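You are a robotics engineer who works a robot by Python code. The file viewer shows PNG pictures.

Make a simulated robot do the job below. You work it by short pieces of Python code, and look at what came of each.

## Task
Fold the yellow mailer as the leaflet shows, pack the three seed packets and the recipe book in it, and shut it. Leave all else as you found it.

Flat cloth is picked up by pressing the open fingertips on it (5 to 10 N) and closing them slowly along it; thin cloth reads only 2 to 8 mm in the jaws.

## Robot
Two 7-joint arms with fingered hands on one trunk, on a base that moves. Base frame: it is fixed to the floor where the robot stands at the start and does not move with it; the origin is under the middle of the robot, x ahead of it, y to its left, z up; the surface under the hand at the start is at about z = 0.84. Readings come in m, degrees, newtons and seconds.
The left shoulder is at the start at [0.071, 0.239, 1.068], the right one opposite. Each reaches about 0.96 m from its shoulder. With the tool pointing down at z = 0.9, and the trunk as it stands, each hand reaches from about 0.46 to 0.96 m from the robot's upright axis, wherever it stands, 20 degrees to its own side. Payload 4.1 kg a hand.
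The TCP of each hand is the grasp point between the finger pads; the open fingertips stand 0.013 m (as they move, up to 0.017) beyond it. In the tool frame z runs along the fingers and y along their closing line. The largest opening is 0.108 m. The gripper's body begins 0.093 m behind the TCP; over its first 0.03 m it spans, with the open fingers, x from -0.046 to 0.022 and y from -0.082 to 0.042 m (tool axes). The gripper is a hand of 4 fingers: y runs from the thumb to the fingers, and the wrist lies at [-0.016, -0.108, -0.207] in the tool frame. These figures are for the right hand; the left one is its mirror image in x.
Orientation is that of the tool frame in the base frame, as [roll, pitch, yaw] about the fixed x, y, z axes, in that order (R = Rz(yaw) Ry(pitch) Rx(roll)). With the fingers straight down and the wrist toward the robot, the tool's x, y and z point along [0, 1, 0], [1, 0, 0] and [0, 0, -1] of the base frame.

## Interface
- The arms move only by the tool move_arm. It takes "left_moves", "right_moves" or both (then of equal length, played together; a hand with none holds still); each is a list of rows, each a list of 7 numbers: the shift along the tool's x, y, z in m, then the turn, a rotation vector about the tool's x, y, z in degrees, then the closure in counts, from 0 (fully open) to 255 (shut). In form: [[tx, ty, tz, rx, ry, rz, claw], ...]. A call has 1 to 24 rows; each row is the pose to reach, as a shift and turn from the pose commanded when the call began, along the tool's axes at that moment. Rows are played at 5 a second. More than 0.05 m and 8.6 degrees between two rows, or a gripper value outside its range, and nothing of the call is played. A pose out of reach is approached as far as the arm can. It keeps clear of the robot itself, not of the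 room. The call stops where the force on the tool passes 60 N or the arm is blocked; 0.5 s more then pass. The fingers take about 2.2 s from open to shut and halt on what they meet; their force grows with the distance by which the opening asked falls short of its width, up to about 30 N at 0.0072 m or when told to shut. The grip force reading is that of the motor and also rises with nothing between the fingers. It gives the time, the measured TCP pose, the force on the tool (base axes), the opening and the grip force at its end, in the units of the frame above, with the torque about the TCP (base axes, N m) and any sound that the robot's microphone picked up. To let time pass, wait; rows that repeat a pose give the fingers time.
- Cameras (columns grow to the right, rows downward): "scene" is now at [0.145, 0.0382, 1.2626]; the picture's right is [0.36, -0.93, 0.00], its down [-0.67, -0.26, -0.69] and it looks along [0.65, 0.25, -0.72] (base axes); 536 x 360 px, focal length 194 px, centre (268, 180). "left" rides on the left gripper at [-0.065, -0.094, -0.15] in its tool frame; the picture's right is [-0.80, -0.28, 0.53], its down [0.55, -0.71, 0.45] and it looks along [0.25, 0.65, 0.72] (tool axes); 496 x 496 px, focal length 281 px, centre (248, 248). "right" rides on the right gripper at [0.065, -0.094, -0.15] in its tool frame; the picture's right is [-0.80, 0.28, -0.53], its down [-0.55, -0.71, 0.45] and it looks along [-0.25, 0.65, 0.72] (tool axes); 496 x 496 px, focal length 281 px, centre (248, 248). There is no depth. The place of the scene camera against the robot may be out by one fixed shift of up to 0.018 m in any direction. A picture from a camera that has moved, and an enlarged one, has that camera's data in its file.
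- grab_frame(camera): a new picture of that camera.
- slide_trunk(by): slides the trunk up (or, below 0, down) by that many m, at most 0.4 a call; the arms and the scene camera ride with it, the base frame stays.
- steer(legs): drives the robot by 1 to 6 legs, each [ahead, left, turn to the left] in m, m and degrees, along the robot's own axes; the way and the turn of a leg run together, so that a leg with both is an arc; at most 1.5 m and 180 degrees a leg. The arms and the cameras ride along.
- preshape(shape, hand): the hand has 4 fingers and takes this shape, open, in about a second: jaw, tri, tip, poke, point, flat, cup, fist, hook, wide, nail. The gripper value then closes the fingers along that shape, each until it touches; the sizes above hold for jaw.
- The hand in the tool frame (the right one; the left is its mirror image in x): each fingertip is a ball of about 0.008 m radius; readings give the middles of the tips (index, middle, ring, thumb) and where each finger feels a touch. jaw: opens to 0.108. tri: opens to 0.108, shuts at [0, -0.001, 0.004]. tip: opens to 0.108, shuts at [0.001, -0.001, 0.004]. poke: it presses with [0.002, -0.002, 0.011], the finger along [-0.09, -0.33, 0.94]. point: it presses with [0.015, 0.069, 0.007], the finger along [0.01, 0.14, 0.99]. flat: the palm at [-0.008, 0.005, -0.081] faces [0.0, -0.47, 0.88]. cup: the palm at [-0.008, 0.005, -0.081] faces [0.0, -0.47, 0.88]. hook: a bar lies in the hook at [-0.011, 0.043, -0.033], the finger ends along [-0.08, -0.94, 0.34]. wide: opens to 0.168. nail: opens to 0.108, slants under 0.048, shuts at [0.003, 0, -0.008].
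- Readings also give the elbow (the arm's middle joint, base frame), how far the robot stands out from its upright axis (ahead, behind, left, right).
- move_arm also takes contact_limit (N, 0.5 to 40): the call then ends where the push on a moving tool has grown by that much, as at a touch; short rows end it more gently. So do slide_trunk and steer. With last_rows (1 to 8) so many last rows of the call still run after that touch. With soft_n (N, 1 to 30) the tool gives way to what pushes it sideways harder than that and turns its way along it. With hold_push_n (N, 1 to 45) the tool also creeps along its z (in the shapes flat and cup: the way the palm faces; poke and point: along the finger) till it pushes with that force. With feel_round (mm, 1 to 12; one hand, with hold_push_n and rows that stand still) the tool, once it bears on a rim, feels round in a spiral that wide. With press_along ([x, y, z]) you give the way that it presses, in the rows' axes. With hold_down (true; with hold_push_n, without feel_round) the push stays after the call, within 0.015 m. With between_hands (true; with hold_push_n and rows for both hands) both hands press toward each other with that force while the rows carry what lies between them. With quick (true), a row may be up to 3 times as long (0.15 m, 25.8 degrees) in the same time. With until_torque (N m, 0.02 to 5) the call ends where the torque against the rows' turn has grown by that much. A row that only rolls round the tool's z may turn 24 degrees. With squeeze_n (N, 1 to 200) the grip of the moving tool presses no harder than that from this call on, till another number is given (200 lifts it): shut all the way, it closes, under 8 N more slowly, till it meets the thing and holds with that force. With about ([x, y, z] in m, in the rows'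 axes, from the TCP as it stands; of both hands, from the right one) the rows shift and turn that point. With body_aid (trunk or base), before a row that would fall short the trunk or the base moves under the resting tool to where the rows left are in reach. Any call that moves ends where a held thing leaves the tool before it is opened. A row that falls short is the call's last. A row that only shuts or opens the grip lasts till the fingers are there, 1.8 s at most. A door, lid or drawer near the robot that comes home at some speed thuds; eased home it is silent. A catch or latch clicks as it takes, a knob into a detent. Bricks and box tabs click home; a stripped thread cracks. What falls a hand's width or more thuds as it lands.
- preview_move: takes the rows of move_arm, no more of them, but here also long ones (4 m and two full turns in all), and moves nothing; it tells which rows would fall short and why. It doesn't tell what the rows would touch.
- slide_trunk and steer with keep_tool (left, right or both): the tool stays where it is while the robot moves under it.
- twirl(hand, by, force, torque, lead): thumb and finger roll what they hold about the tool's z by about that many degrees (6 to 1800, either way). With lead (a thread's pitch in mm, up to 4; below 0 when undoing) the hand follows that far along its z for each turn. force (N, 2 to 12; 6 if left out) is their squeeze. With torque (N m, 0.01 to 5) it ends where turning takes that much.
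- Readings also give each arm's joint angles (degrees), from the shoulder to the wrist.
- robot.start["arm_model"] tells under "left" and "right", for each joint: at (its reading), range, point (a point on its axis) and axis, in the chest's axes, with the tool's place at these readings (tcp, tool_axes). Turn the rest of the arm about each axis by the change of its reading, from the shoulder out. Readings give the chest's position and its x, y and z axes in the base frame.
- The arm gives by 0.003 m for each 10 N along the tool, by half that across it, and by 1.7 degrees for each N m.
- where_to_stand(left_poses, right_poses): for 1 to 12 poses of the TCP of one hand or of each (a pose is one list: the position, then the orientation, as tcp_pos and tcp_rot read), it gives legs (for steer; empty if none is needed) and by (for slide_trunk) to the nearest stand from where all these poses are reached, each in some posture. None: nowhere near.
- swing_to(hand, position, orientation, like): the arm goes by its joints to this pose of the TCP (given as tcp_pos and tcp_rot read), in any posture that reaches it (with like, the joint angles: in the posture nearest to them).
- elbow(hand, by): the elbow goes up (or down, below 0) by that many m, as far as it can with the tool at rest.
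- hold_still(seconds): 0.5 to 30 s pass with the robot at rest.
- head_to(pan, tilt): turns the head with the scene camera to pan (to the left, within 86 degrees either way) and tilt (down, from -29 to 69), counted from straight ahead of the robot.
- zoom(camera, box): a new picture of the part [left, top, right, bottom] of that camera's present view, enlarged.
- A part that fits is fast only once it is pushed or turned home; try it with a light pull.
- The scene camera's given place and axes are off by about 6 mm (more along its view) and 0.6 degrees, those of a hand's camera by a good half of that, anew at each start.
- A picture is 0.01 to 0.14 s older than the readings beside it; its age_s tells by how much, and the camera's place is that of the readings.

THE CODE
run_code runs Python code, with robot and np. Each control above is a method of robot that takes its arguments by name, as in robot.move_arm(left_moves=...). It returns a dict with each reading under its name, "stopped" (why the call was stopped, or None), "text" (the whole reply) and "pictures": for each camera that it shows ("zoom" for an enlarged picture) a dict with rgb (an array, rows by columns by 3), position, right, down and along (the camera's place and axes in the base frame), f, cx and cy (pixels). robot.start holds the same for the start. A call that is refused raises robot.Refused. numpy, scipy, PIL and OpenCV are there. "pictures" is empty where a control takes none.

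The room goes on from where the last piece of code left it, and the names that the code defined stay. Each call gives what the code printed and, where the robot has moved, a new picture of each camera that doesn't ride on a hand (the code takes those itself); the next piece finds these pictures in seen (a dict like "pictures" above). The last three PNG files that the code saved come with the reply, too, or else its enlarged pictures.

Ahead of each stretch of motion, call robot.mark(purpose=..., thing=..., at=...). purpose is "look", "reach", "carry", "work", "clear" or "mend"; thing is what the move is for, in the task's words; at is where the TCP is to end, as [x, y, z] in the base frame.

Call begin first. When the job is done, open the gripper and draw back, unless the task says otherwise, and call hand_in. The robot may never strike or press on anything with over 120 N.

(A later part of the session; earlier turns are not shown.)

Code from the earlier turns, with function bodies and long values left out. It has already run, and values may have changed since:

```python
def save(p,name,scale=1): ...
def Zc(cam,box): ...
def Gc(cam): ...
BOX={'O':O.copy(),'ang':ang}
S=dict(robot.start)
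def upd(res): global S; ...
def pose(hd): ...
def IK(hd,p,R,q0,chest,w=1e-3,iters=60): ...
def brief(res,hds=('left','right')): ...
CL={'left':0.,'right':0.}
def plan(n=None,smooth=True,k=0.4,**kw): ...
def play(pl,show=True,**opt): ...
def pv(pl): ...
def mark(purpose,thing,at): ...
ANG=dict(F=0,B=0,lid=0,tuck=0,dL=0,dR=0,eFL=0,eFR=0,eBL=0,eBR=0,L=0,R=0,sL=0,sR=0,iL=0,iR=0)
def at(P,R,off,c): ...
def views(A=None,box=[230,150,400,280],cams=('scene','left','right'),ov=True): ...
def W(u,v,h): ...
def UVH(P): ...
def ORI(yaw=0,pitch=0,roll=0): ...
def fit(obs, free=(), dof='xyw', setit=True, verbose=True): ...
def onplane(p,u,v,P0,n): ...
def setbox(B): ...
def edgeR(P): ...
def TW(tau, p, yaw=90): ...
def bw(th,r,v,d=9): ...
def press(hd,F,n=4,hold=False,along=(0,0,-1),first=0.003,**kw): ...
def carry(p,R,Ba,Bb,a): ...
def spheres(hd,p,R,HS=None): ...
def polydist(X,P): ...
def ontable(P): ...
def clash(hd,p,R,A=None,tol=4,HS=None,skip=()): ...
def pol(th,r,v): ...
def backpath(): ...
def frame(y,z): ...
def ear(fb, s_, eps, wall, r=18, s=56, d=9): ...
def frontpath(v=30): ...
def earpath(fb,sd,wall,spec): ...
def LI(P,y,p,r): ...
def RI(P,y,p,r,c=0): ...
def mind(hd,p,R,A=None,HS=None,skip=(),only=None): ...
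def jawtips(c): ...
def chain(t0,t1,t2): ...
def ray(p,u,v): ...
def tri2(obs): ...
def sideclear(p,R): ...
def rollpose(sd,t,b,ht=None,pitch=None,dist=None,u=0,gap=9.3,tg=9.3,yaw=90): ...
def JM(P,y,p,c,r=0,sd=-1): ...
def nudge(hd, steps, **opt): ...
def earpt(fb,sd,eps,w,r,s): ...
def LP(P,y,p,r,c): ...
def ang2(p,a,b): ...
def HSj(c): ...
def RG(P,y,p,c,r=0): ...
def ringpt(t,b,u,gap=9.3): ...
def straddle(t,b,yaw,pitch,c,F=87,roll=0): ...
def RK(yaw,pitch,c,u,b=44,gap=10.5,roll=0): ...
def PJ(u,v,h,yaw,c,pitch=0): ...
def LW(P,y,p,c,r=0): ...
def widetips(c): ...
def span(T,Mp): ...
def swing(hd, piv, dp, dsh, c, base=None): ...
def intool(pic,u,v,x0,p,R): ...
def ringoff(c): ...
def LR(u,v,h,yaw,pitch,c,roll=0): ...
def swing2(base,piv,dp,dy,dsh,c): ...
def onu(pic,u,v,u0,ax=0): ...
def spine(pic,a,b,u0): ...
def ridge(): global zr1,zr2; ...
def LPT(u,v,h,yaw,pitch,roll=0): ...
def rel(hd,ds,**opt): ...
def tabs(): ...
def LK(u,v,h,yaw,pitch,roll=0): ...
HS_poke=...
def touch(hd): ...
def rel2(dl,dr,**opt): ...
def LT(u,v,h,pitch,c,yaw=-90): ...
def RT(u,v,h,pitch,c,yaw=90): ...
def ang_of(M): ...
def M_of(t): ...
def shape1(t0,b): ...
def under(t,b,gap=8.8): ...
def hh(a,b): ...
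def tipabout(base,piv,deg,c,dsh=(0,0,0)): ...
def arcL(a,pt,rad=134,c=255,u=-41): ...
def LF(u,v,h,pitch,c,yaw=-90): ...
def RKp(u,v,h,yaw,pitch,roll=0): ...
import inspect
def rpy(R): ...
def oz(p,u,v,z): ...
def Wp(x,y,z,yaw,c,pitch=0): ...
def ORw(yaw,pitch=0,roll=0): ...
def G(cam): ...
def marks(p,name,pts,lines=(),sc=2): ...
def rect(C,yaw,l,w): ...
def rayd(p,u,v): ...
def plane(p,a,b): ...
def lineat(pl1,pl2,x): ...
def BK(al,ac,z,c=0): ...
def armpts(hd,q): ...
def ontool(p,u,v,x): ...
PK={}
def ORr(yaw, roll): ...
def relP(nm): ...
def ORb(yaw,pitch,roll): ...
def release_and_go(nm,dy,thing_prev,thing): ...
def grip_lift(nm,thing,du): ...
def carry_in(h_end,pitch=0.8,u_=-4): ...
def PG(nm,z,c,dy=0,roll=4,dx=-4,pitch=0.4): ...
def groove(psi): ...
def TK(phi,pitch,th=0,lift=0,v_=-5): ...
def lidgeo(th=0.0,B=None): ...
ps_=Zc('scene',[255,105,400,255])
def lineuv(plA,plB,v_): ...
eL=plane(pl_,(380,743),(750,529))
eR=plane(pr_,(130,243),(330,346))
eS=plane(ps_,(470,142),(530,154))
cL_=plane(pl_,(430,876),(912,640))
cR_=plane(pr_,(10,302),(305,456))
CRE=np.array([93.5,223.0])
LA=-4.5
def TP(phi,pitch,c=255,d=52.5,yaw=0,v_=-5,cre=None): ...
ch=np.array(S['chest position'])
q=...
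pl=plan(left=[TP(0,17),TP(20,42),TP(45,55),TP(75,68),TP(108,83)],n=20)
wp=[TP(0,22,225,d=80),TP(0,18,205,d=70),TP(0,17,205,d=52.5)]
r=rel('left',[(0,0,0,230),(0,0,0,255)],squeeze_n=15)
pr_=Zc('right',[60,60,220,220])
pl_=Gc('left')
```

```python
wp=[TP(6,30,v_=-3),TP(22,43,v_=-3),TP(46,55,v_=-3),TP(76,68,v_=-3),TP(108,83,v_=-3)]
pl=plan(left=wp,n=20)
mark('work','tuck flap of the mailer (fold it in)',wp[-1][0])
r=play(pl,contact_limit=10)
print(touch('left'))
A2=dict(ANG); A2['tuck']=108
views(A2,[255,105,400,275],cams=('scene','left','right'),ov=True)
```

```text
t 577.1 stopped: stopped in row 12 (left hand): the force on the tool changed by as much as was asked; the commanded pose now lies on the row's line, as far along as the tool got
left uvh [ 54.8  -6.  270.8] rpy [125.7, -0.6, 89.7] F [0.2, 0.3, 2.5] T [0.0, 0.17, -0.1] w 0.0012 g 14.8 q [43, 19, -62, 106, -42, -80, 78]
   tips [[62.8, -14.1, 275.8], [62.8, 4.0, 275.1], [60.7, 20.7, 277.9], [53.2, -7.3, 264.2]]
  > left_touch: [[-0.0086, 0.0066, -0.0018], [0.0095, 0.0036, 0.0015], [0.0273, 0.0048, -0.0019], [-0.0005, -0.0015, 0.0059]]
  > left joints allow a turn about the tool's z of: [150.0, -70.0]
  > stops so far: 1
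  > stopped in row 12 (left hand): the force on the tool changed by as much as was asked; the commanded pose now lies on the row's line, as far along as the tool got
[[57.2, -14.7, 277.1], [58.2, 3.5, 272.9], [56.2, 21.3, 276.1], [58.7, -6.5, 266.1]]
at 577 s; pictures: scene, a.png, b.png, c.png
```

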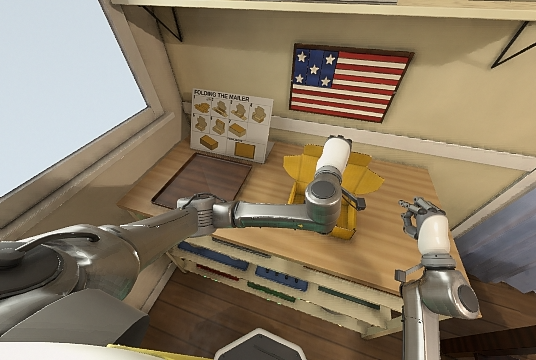

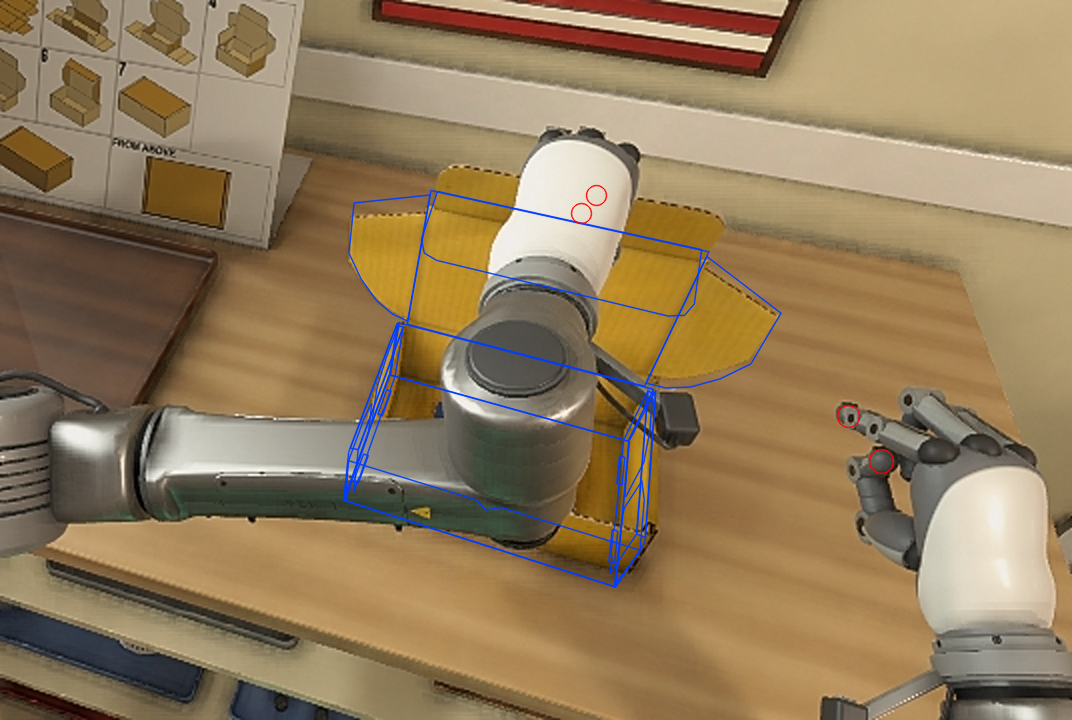

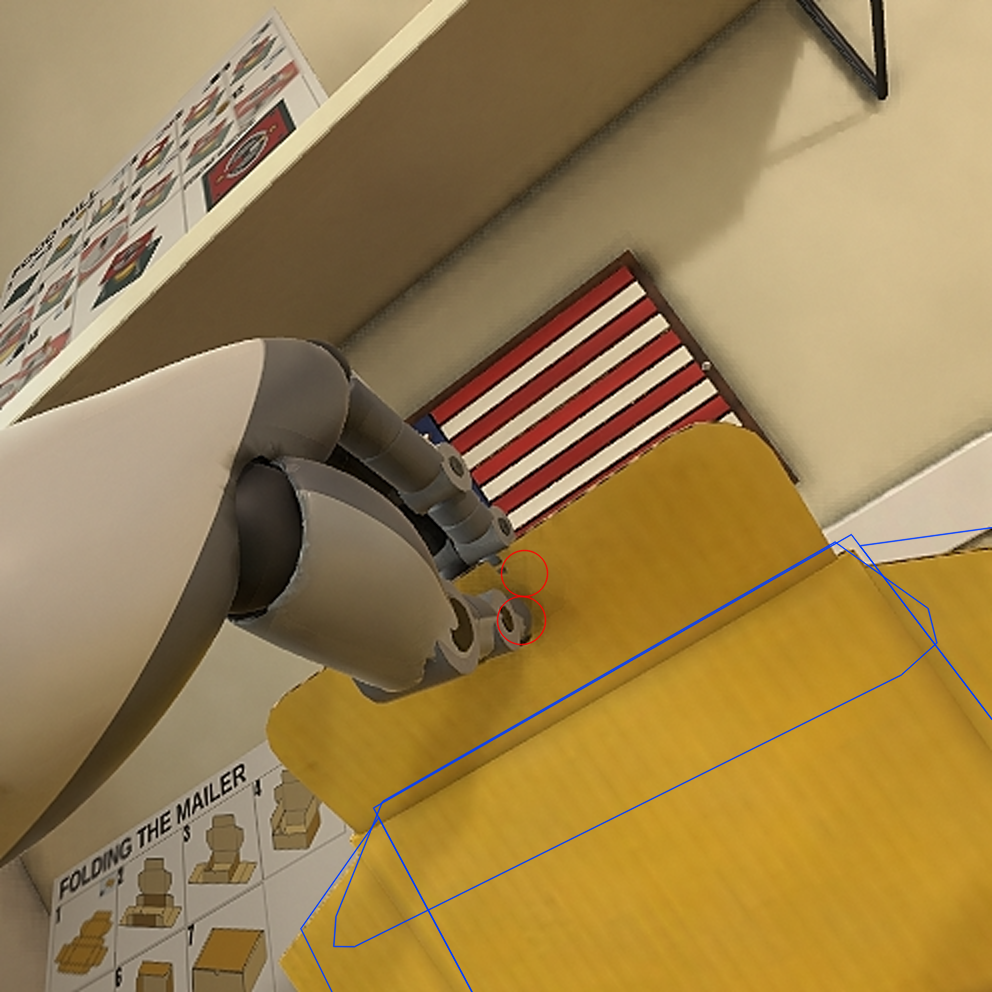

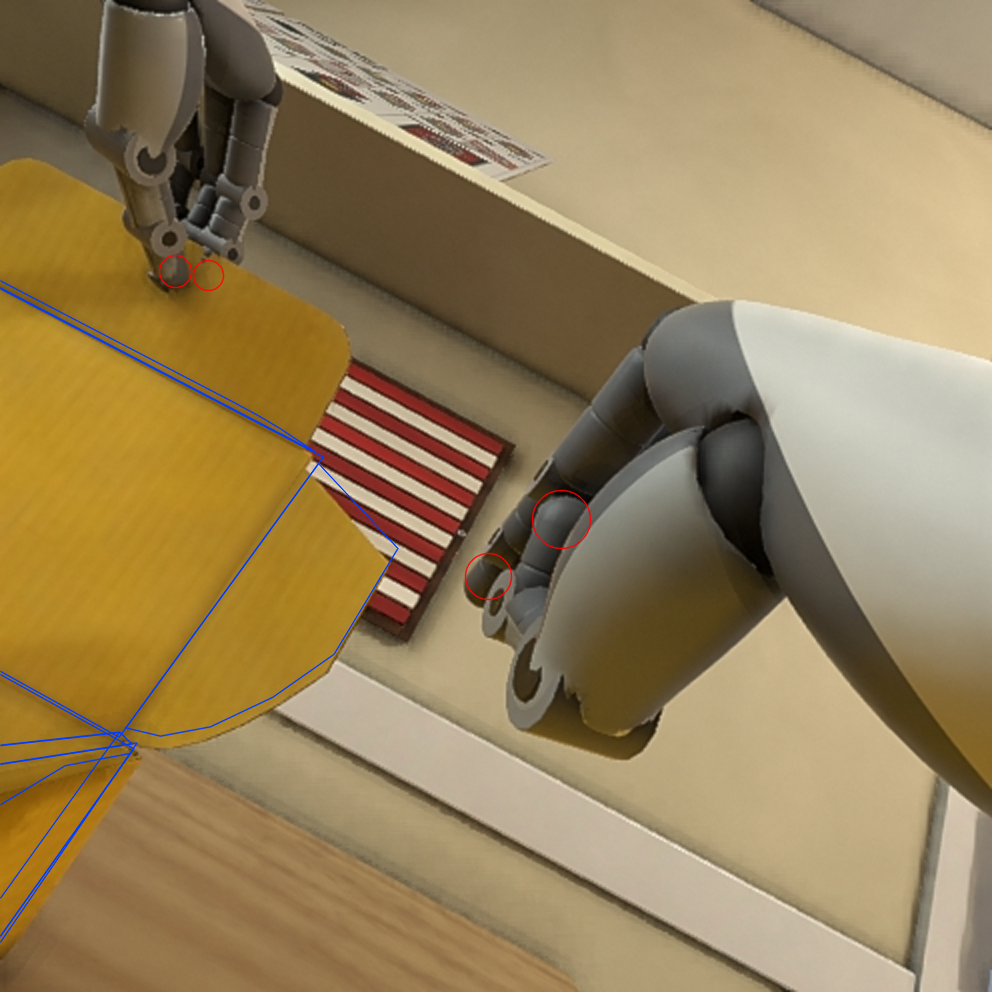

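```python
print(r['text'][:1200])
pb=Zc('scene',[310,175,385,250]); save(pb,'a.png',2)
pb2=Zc('scene',[270,135,345,215]); save(pb2,'b.png',2)
pr2=Zc('right',[0,300,196,496]); save(pr2,'c.png',2)
```

```text
t: 577.1
left_tcp_pos: [0.6677, 0.2578, 1.1123]
left_tcp_rot: [125.7, -0.6, 89.7]
left_wrist_force: [0.2, 0.3, 2.5]
left_torque: [0.0, 0.17, -0.1]
left_width: 0.0012
left_grasp_force: 14.8
left_shape: jaw
left_fingertips: [[-0.008, 0.0088, 0.0035], [0.0101, 0.008, 0.004], [0.0268, 0.0089, 0.0007], [-0.0014, -0.0063, 0.0025]]
left_touch: [[-0.0086, 0.0066, -0.0018], [0.0095, 0.0036, 0.0015], [0.0273, 0.0048, -0.0019], [-0.0005, -0.0015, 0.0059]]
left_joint angles: [43.0, 19.0, -62.2, 105.5, -41.7, -80.1, 77.6]
left_elbow: [0.3568, 0.5798, 1.035]
right_tcp_pos: [0.606, 0.0457, 1.0286]
right_tcp_rot: [109.8, -0.2, 108.1]
right_wrist_force: [-0.6, -0.3, -0.5]
right_torque: [0.01, 0.01, 0.02]
right_width: 0.0001
right_grasp_force: 0.1
right_shape: poke
right_fingertips: [[0.0021, 0.0011, 0.0032], [-0.0102, -0.0044, -0.0519], [-0.0266, -0.0086, -0.06], [0.0065, -0.0026, -0.044]]
right_joint angles: [-4.6, 6.0, 2.1, 104.2, -60.9, 21.1, 72.1]
right_elbow: [0.0678, -0.0017, 0.9127]
left joints allow a turn about the tool's z of: [150.0, -70.0]
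trunk travel left (down, up): [-0.8, 0.14]
robot x, y, heading: [-0.0, 0.2831, -0.1]
stands out: [0.689, 0.289, 0.366, 0.377]
chest position: [0.0044
at 577 s; pictures: a.png, b.png, c.png
```

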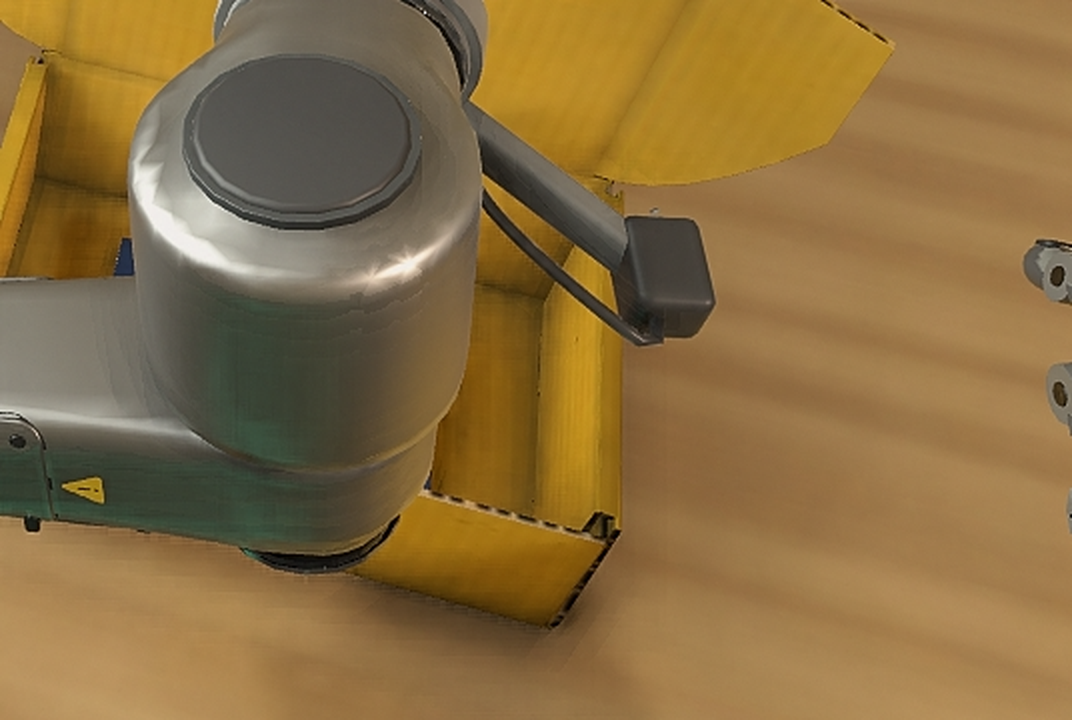

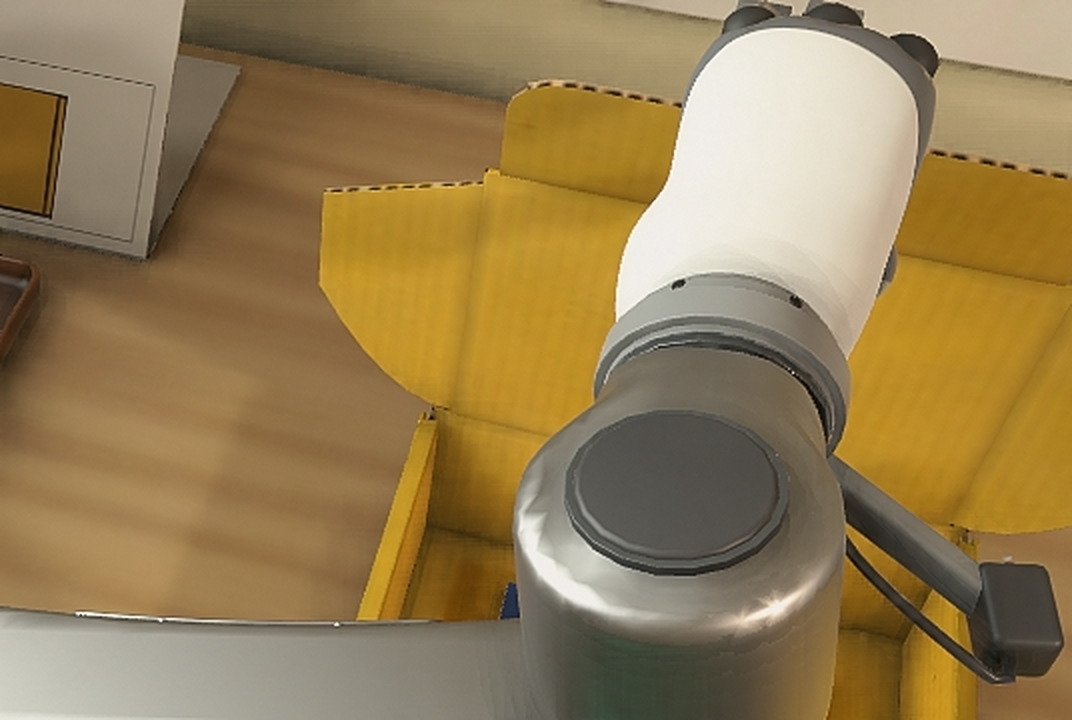

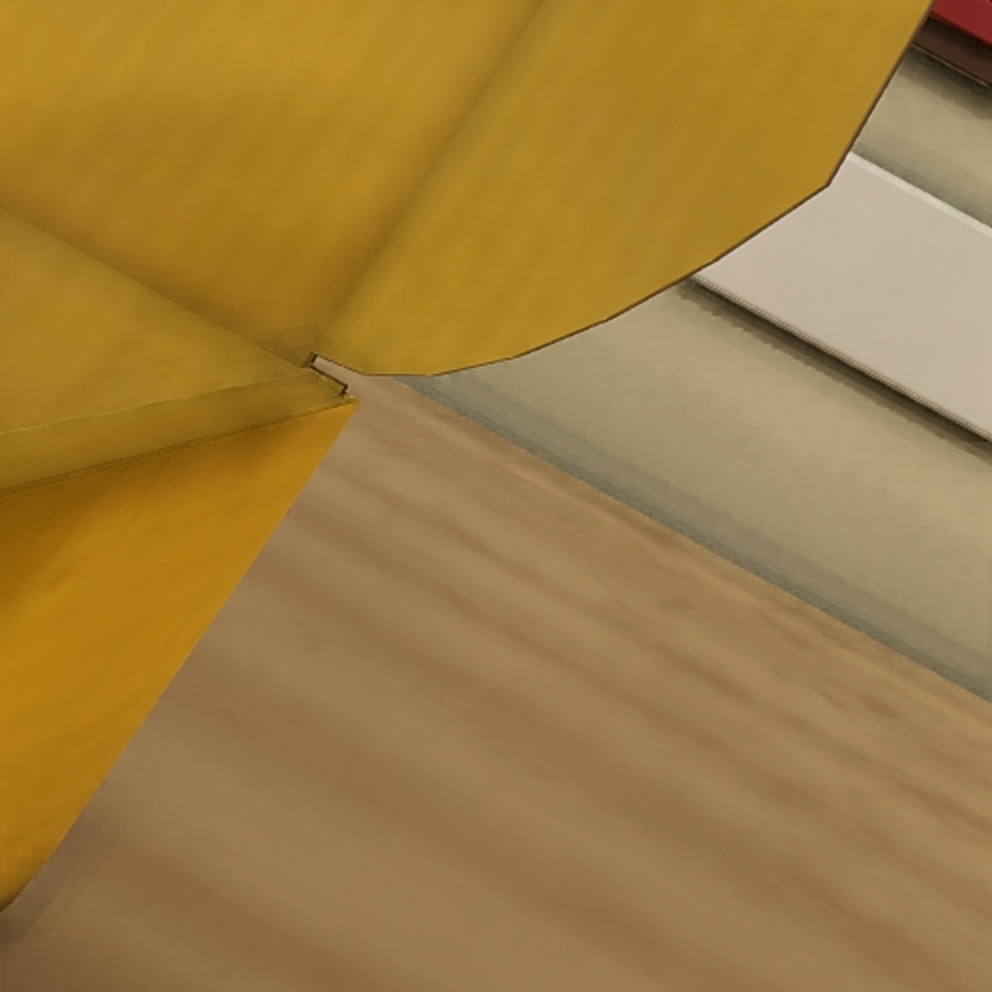

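```python
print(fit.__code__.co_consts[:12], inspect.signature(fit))
pl_=Gc('left'); pr_=Gc('right')
obs=[(pb,553,628,'base',0),(pb,607,545,'F',1),(pb,893,44,'dR',5),(pb2,487,170,'lid',2),(pb2,325,189,'dL',5),(pb2,432,412,'B',2),(pb,612,185,'B',1),(pr2,0,915,'base',1)]
for dof in ('xyw','xyzpw','xyzrpw'):
    try: o=fit(obs,['lid'],dof=dof,setit=False)
    except Exception as e: print(dof,e)
```

```text
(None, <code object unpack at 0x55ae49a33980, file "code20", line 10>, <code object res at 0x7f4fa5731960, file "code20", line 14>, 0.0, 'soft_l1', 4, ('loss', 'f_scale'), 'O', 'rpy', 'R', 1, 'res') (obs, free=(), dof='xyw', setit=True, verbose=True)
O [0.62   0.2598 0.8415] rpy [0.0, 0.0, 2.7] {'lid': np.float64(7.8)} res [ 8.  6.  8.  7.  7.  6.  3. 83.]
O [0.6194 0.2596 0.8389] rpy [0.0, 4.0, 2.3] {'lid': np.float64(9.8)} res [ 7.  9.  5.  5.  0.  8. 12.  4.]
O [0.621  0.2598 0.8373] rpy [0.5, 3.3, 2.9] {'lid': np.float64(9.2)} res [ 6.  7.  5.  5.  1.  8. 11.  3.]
at 577 s; pictures: none, as the robot has not moved
```

```python
r=robot.hold_still(seconds=1.0); upd(r)
print([l for l in r['text'].split('\n') if 'force' in l or 'torque' in l or 'touch' in l])
obs=obs[:-1]
o=fit(obs,['lid'],dof='xyw',setit=True)
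print(BOX,ANG['lid'])
pl_=Gc('left'); pr_=Gc('right')
eL=plane(pl_,(290,693),(680,428)); eR=plane(pr_,(50,166),(310,305))
cL_=plane(pl_,(365,838),(838,557)); cR_=plane(pr_,(10,300),(305,452))
print('edge',lineuv(eL,eR,0),'crease',lineuv(cL_,cR_,0), 'tcp',UVH(pose('left')[0]))
```

```text
['left_wrist_force: [-0.4, 0.2, 2.8]', 'left_mean force: [-0.49, 0.81, 2.76]', 'left_torque: [0.01, 0.15, -0.09]', 'left_grasp_force: 15.2', 'left_touch: [[-0.0092, 0.0057, -0.003], [0.0091, 0.0031, 0.0008], [0.0268, 0.0047, -0.002], [-0.0008, -0.0016, 0.005]]', 'right_wrist_force: [0.7, 0.5, 0.5]', 'right_mean force: [-0.32, -0.22, -0.2]', 'right_torque: [-0.05, -0.01, 0.01]', 'right_grasp_force: 0.2']
O [0.6225 0.2591 0.8415] rpy [0.0, 0.0, 2.9] {'lid': np.float64(8.8)} res [2. 4. 9. 6. 5. 4. 3.]
{'O': array([0.6225, 0.2591, 0.8415]), 'ang': np.float64(0.05061454830783556), 'R': array([[ 0.9988, -0.0498,  0.    ],
       [ 0.0498,  0.9988,  0.    ],
       [ 0.    ,  0.    ,  1.    ]])} 8.7529363865168
edge [ 48.4  -2.4 286.8] crease [ 75.7  -3.8 221.6] tcp [ 44.7675  -3.6588 270.8   ]
at 578 s; pictures: scene
```

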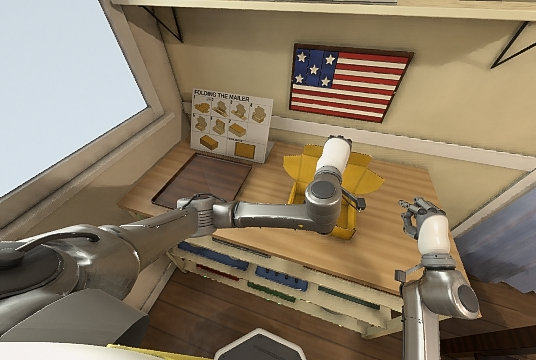

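```python
def TP2(pa,la,pitch,d=54.5,v_=-3.6,yaw=-3):
    cre=np.array([82.6,71.5])+151.5*np.array([-np.sin(np.radians(la)),np.cos(np.radians(la))])
    E=cre+d*np.array([-np.sin(np.radians(pa)),np.cos(np.radians(pa))]); R_=ORI(yaw,pitch)
    return (W(E[0],v_,E[1])-R_@np.array([0,0,0.003]),R_,255)
wp=[TP2(45,0,57),TP2(65,-2,64),TP2(84,-3.5,73),TP2(101,-4.5,82)]
print([np.round(UVH(w[0]),1).tolist() for w in wp])
pl=plan(left=wp,n=13)
r=play(pl,contact_limit=20)
print(touch('left'))
A2=dict(ANG); A2['tuck']=105; A2['lid']=-1
views(A2,[255,105,400,275],cams=('scene','left','right'),ov=True)
```

```text
[[41.6, -3.5, 263.2], [35.8, -3.5, 247.3], [34.8, -3.4, 229.3], [38.0, -3.4, 212.6]]
t 581.3 stopped: None
left uvh [ 39.3  -3.7 214.5] rpy [97.4, 0.1, 89.9] F [-0.8, -1.6, 5.3] T [0.06, -0.11, 0.01] w 0.0018 g 14.8 q [40, 20, -72, 82, -80, -79, 112]
   tips [[44.0, -12.2, 220.5], [44.1, 6.3, 221.0], [40.3, 23.4, 219.4], [41.3, -4.5, 205.0]]
  > left_touch: [[-0.0085, 0.001, 0.0051], [0.0101, 0.0022, 0.0055], [0.0269, 0.0005, 0.0016], [-0.0004, -0.0029, 0.0001]]
  > left joints allow a turn about the tool's z of: [210.0, -90.0]
  > stops so far: 1
[[44.0, -12.4, 214.8], [45.5, 6.1, 216.0], [42.3, 23.1, 214.7], [39.0, -4.1, 211.6]]
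at 581 s; pictures: scene, a.png, b.png, c.png
```

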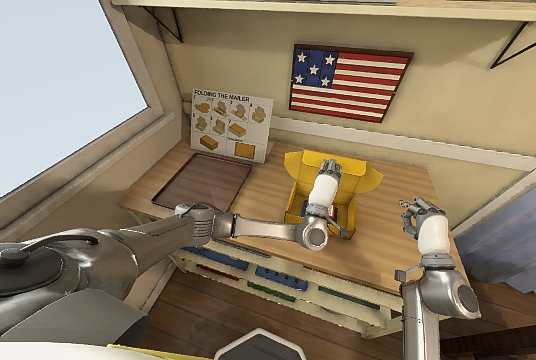

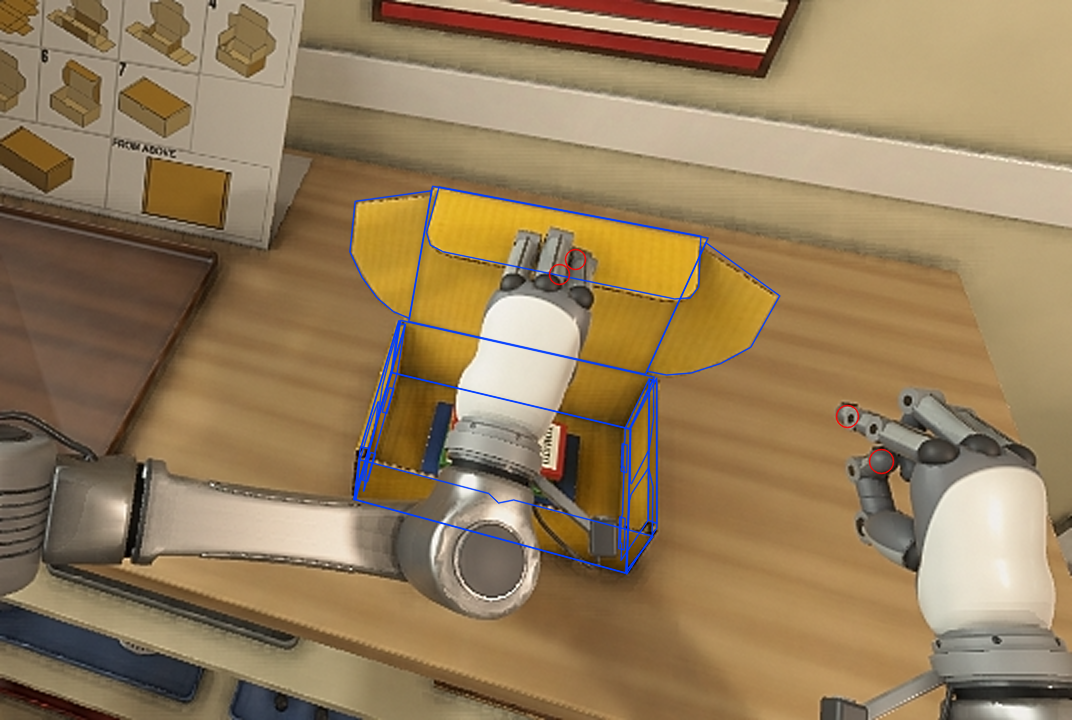

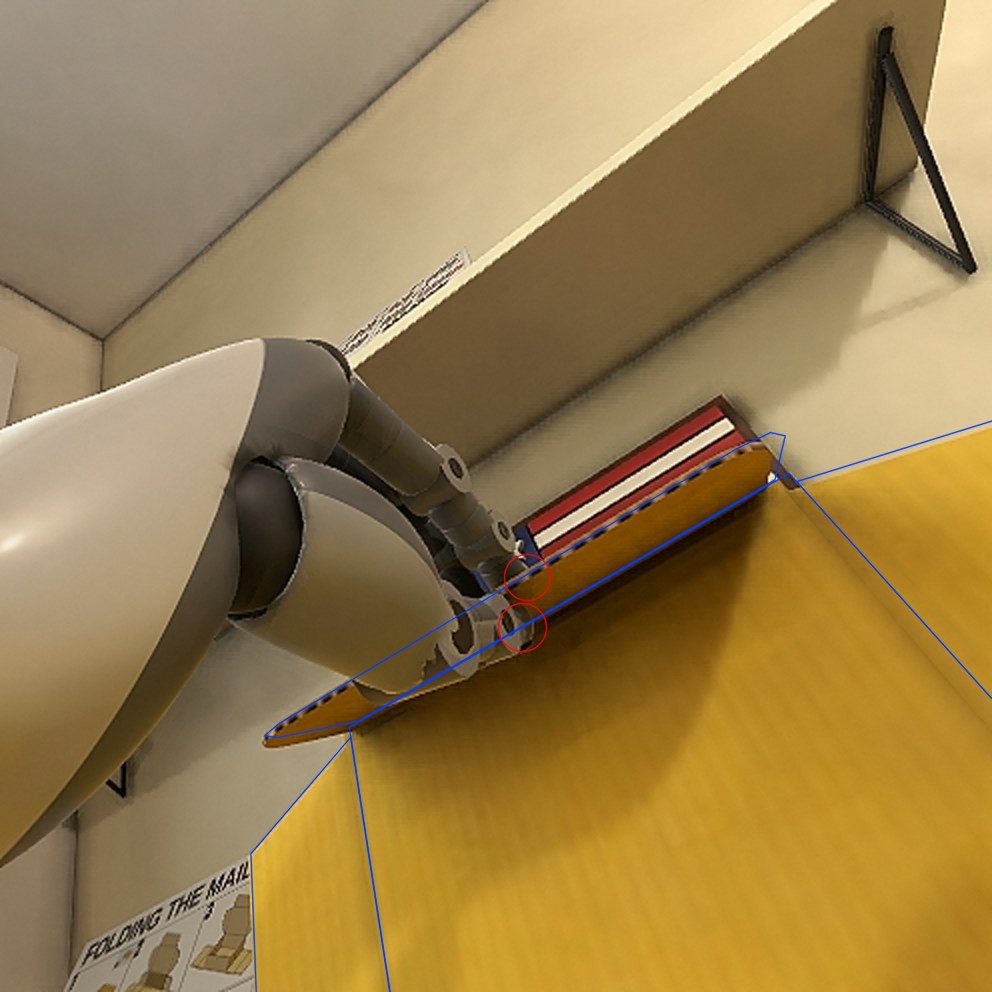

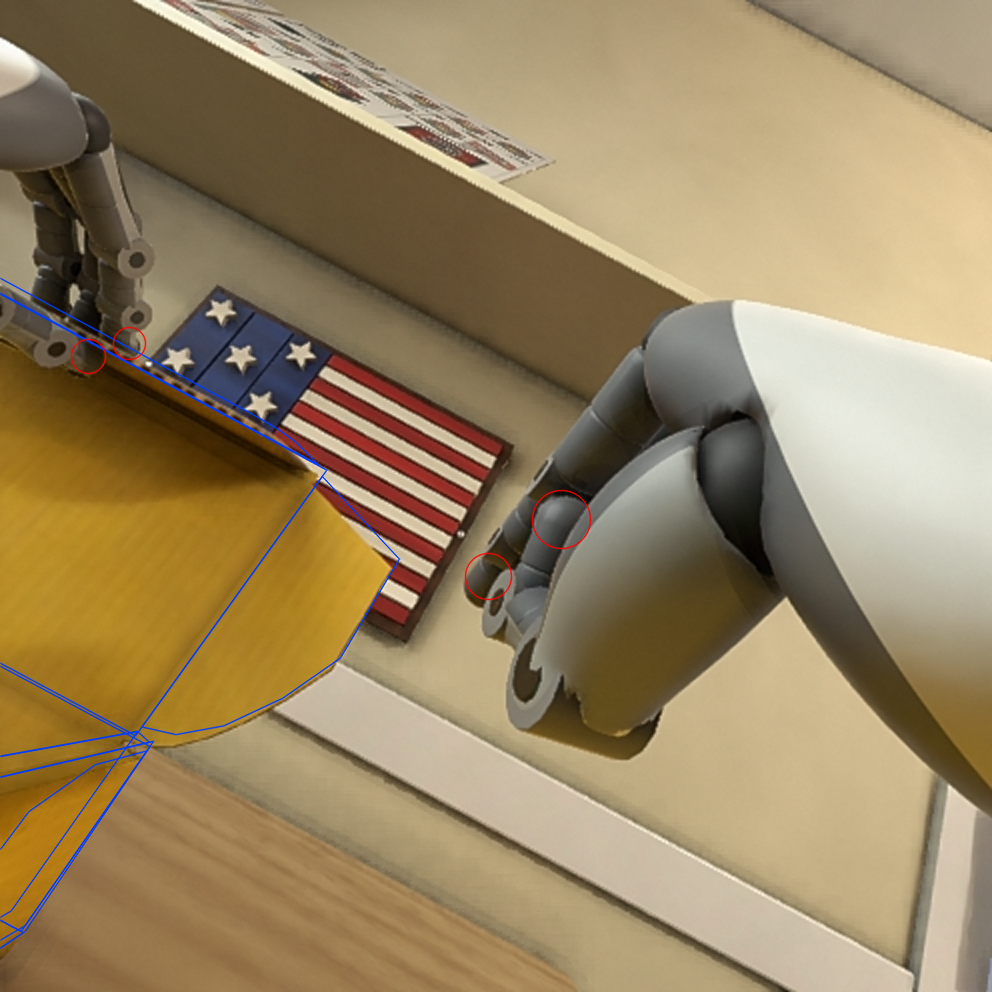

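```python
wp=[PJ(37,-3.6,222,-3,225,79),PJ(33,-3.6,240,-3,180,73),PJ(12,5,254,-4,165,70),PJ(-12,90,235,-12,165,70),LK(15,215,186,-20,72)]
wp[-1]=(wp[-1][0],wp[-1][1],165)
pl=plan(left=wp,n=16)
A2=dict(ANG); A2['tuck']=54; A2['lid']=-1
print([(np.round(UVH(p_)).tolist(),round(c_),round(mind('left',p_,R_,A2,HSj(c_))[0])) for p_,R_,c_ in pl['left']])
mark('clear','tuck flap of the mailer',wp[-1][0])
r=play(pl)
print(r['stopped'])
if r['stopped'] is None:
    mark('reach','left dust flap of the mailer',wp[-1][0])
    r=robot.preshape(shape='poke',hand='left'); upd(r); CL['left']=0; brief(r,('left',))
views(A2,[255,105,400,275],cams=('scene','left','right'),ov=True)
```

```text
Traceback (most recent call last):
  File "code253", line 1, in <module>
    wp=[PJ(37,-3.6,222,-3,225,79),PJ(33,-3.6,240,-3,180,73),PJ(12,5,254,-4,165,70),PJ(-12,90,235,-12,165,70),LK(15,215,186,-20,72)]
                                                                                                             ~~^^^^^^^^^^^^^^^^^^^
  File "code169", line 7, in LK
    def LK(u,v,h,yaw,pitch,roll=0): return at(W(u,v,h),ORI(yaw,pitch,roll),PK,0)
                                           ~~^^^^^^^^^^^^^^^^^^^^^^^^^^^^^^^^^^^
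  File "code18", line 6, in at
    def at(P,R,off,c): return (P-R@off,R,c)
                                 ~^~~~
ValueError: matmul: Input operand 1 does not have enough dimensions (has 0, gufunc core with signature (n?,k),(k,m?)->(n?,m?) requires 1)
at 581 s; pictures: none, as the robot has not moved
```

```python
PACK=PK
PK=np.array([-0.0022,0.0008,0.003])
PKR_=np.array([0.0022,0.0008,0.003])
def LK(u,v,h,yaw,pitch,roll=0): return at(W(u,v,h),ORI(yaw,pitch,roll),PK,0)
def RKp(u,v,h,yaw,pitch,roll=0): return at(W(u,v,h),ORI(yaw,pitch,roll),PKR_,0)
wp=[PJ(37,-3.6,222,-3,225,79),PJ(33,-3.6,240,-3,180,73),PJ(12,5,254,-4,165,70),PJ(-12,90,235,-12,165,70),LK(15,215,186,-20,72)]
wp[-1]=(wp[-1][0],wp[-1][1],165)
pl=plan(left=wp,n=16)
A2=dict(ANG); A2['tuck']=54; A2['lid']=-1
print([(np.round(UVH(p_)).tolist(),round(c_),round(mind('left',p_,R_,A2,HSj(c_))[0])) for p_,R_,c_ in pl['left']])
pv(pl)
```

```text
[([38.0, -4.0, 219.0], 236, 25), ([36.0, -4.0, 226.0], 215, 16), ([34.0, -4.0, 235.0], 192, 6), ([26.0, -2.0, 247.0], 174, 0), ([10.0, 7.0, 254.0], 165, 16), ([0.0, 24.0, 251.0], 165, 25), ([-7.0, 48.0, 246.0], 165, 32), ([-12.0, 74.0, 239.0], 165, 36), ([-12.0, 97.0, 233.0], 165, 40), ([-10.0, 119.0, 226.0], 165, 46), ([-8.0, 140.0, 219.0], 165, 54), ([-6.0, 159.0, 212.0], 165, 66), ([-2.0, 177.0, 205.0], 165, 78), ([3.0, 193.0, 198.0], 165, 78), ([8.0, 206.0, 192.0], 165, 76), ([13.0, 218.0, 186.0], 165, 74)]
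rows 16
every row is in reach
left fingertips at the last pose, as now bent (base frame): [[0.628, 0.47, 1.029], [0.632, 0.487, 1.031], [0.633, 0.504, 1.031], [0.624, 0.478, 1.015]]
at 581 s; pictures: scene
```

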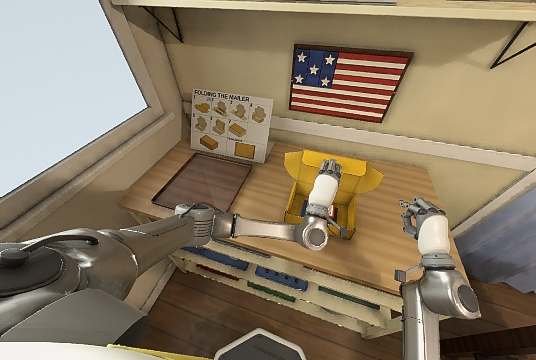

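```python
pL,RL=pose('left')
pl['left']=[(pL,RL,228)]+[(p_,R_,min(c_,225)) for p_,R_,c_ in pl['left']]
mark('clear','tuck flap of the mailer',wp[-1][0])
r=play(pl)
print(r['stopped'])
if r['stopped'] is None:
    mark('reach','left dust flap of the mailer',wp[-1][0])
    r=robot.preshape(shape='poke',hand='left'); upd(r); CL['left']=0; brief(r,('left',))
views(A2,[255,105,400,275],cams=('scene','left','right'),ov=True)
```

```text
t 587.1 stopped: None
left uvh [ 12.2 218.7 182.8] rpy [108.1, 0.1, 73.0] F [0.5, -0.4, -0.1] T [0.02, -0.02, 0.0] w 0.0383 g 0.2 q [29, 59, -68, 102, -85, -58, 142]
   tips [[20.4, 207.0, 206.8], [27.6, 224.2, 206.7], [29.8, 242.3, 208.3], [7.6, 222.7, 155.6]]
  > left joints allow a turn about the tool's z of: [300.0, -180.0]
  > stops so far: 1
None
t 588.7 stopped: None
left uvh [ 12.3 218.9 182.8] rpy [108.1, 0.1, 73.0] F [-0.8, -0.2, -0.6] T [0.0, 0.01, 0.02] w 0.0002 g 0.1 q [29, 59, -68, 102, -85, -58, 142]
   tips [[31.2, 215.6, 218.9], [-28.6, 244.4, 195.3], [-29.9, 263.8, 193.3], [6.5, 211.9, 214.2]]
  > stops so far: 1
at 589 s; pictures: scene, a.png, b.png, c.png
```

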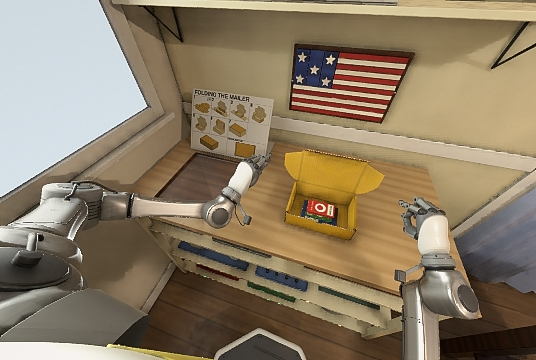

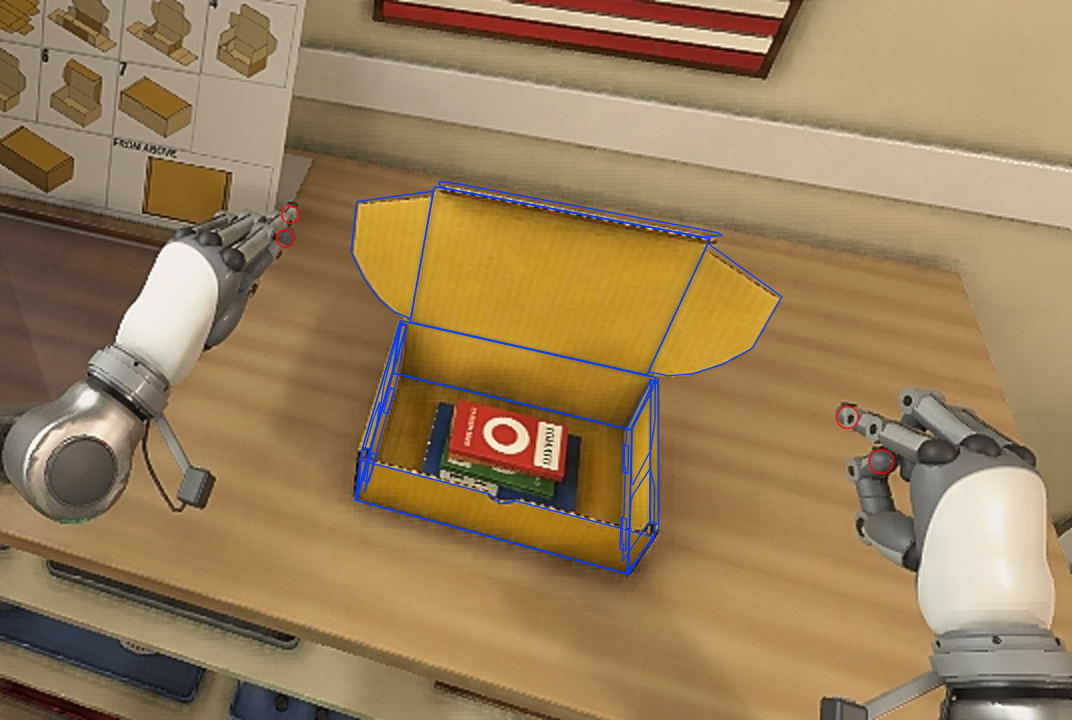

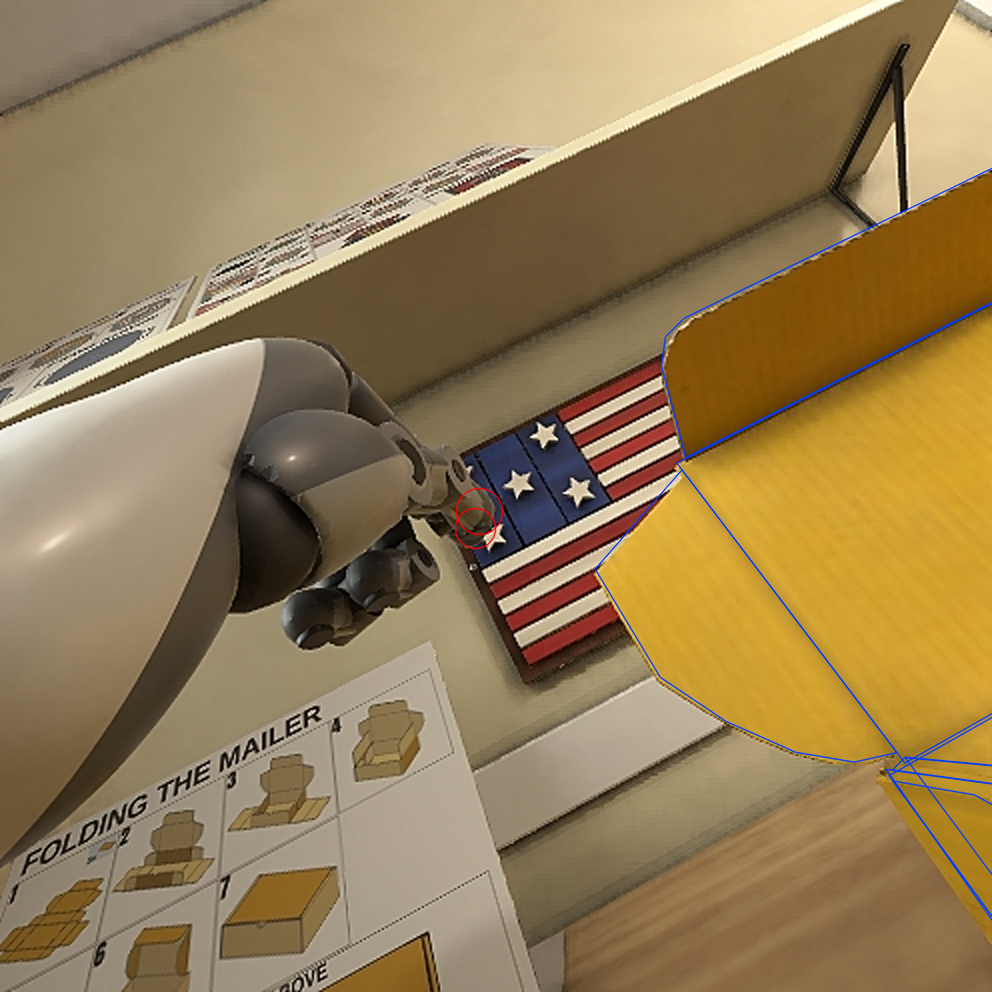

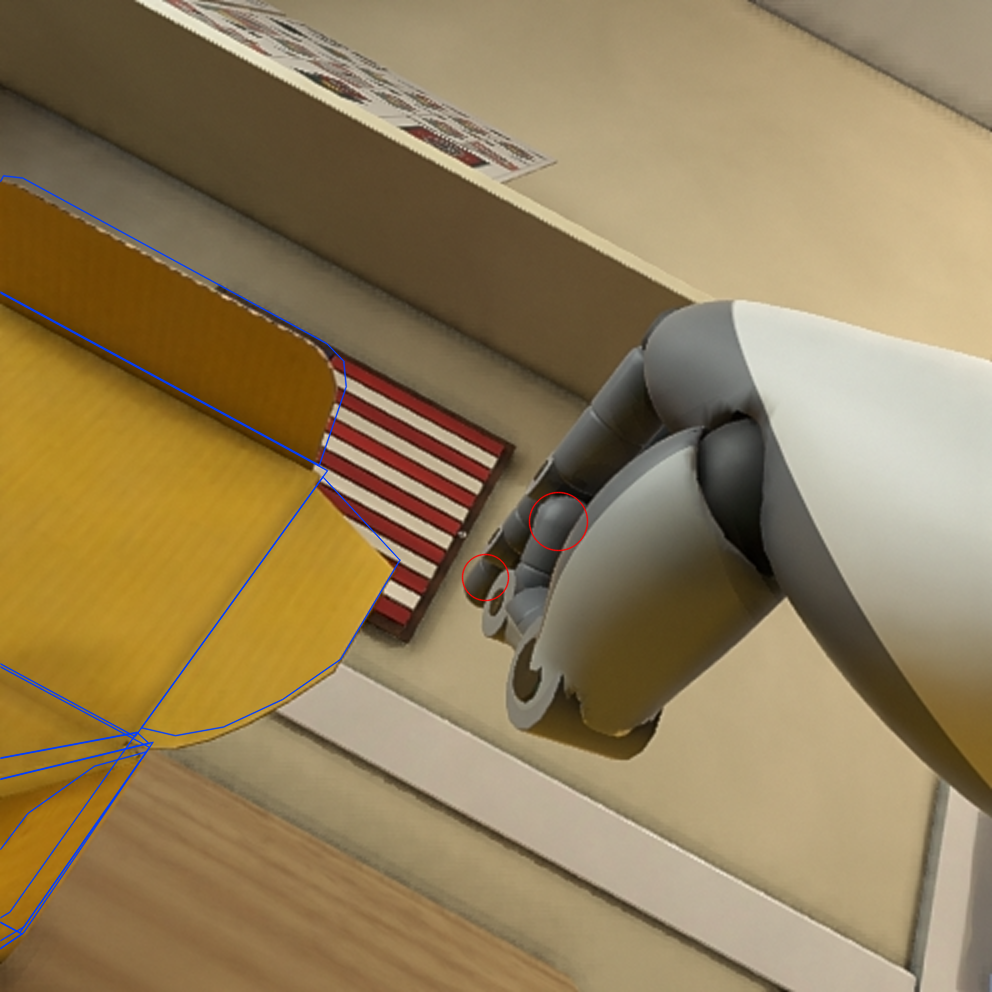

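```python
ANG['tuck']=54; ANG['lid']=-1
pl_=Gc('left'); pr_=Gc('right'); ps_=Zc('scene',[278,140,392,215]); save(ps_,'a.png',2)
pb=Zc('scene',[278,170,392,246]); save(pb,'b.png',2)
```

```text
at 589 s; pictures: a.png, b.png
```

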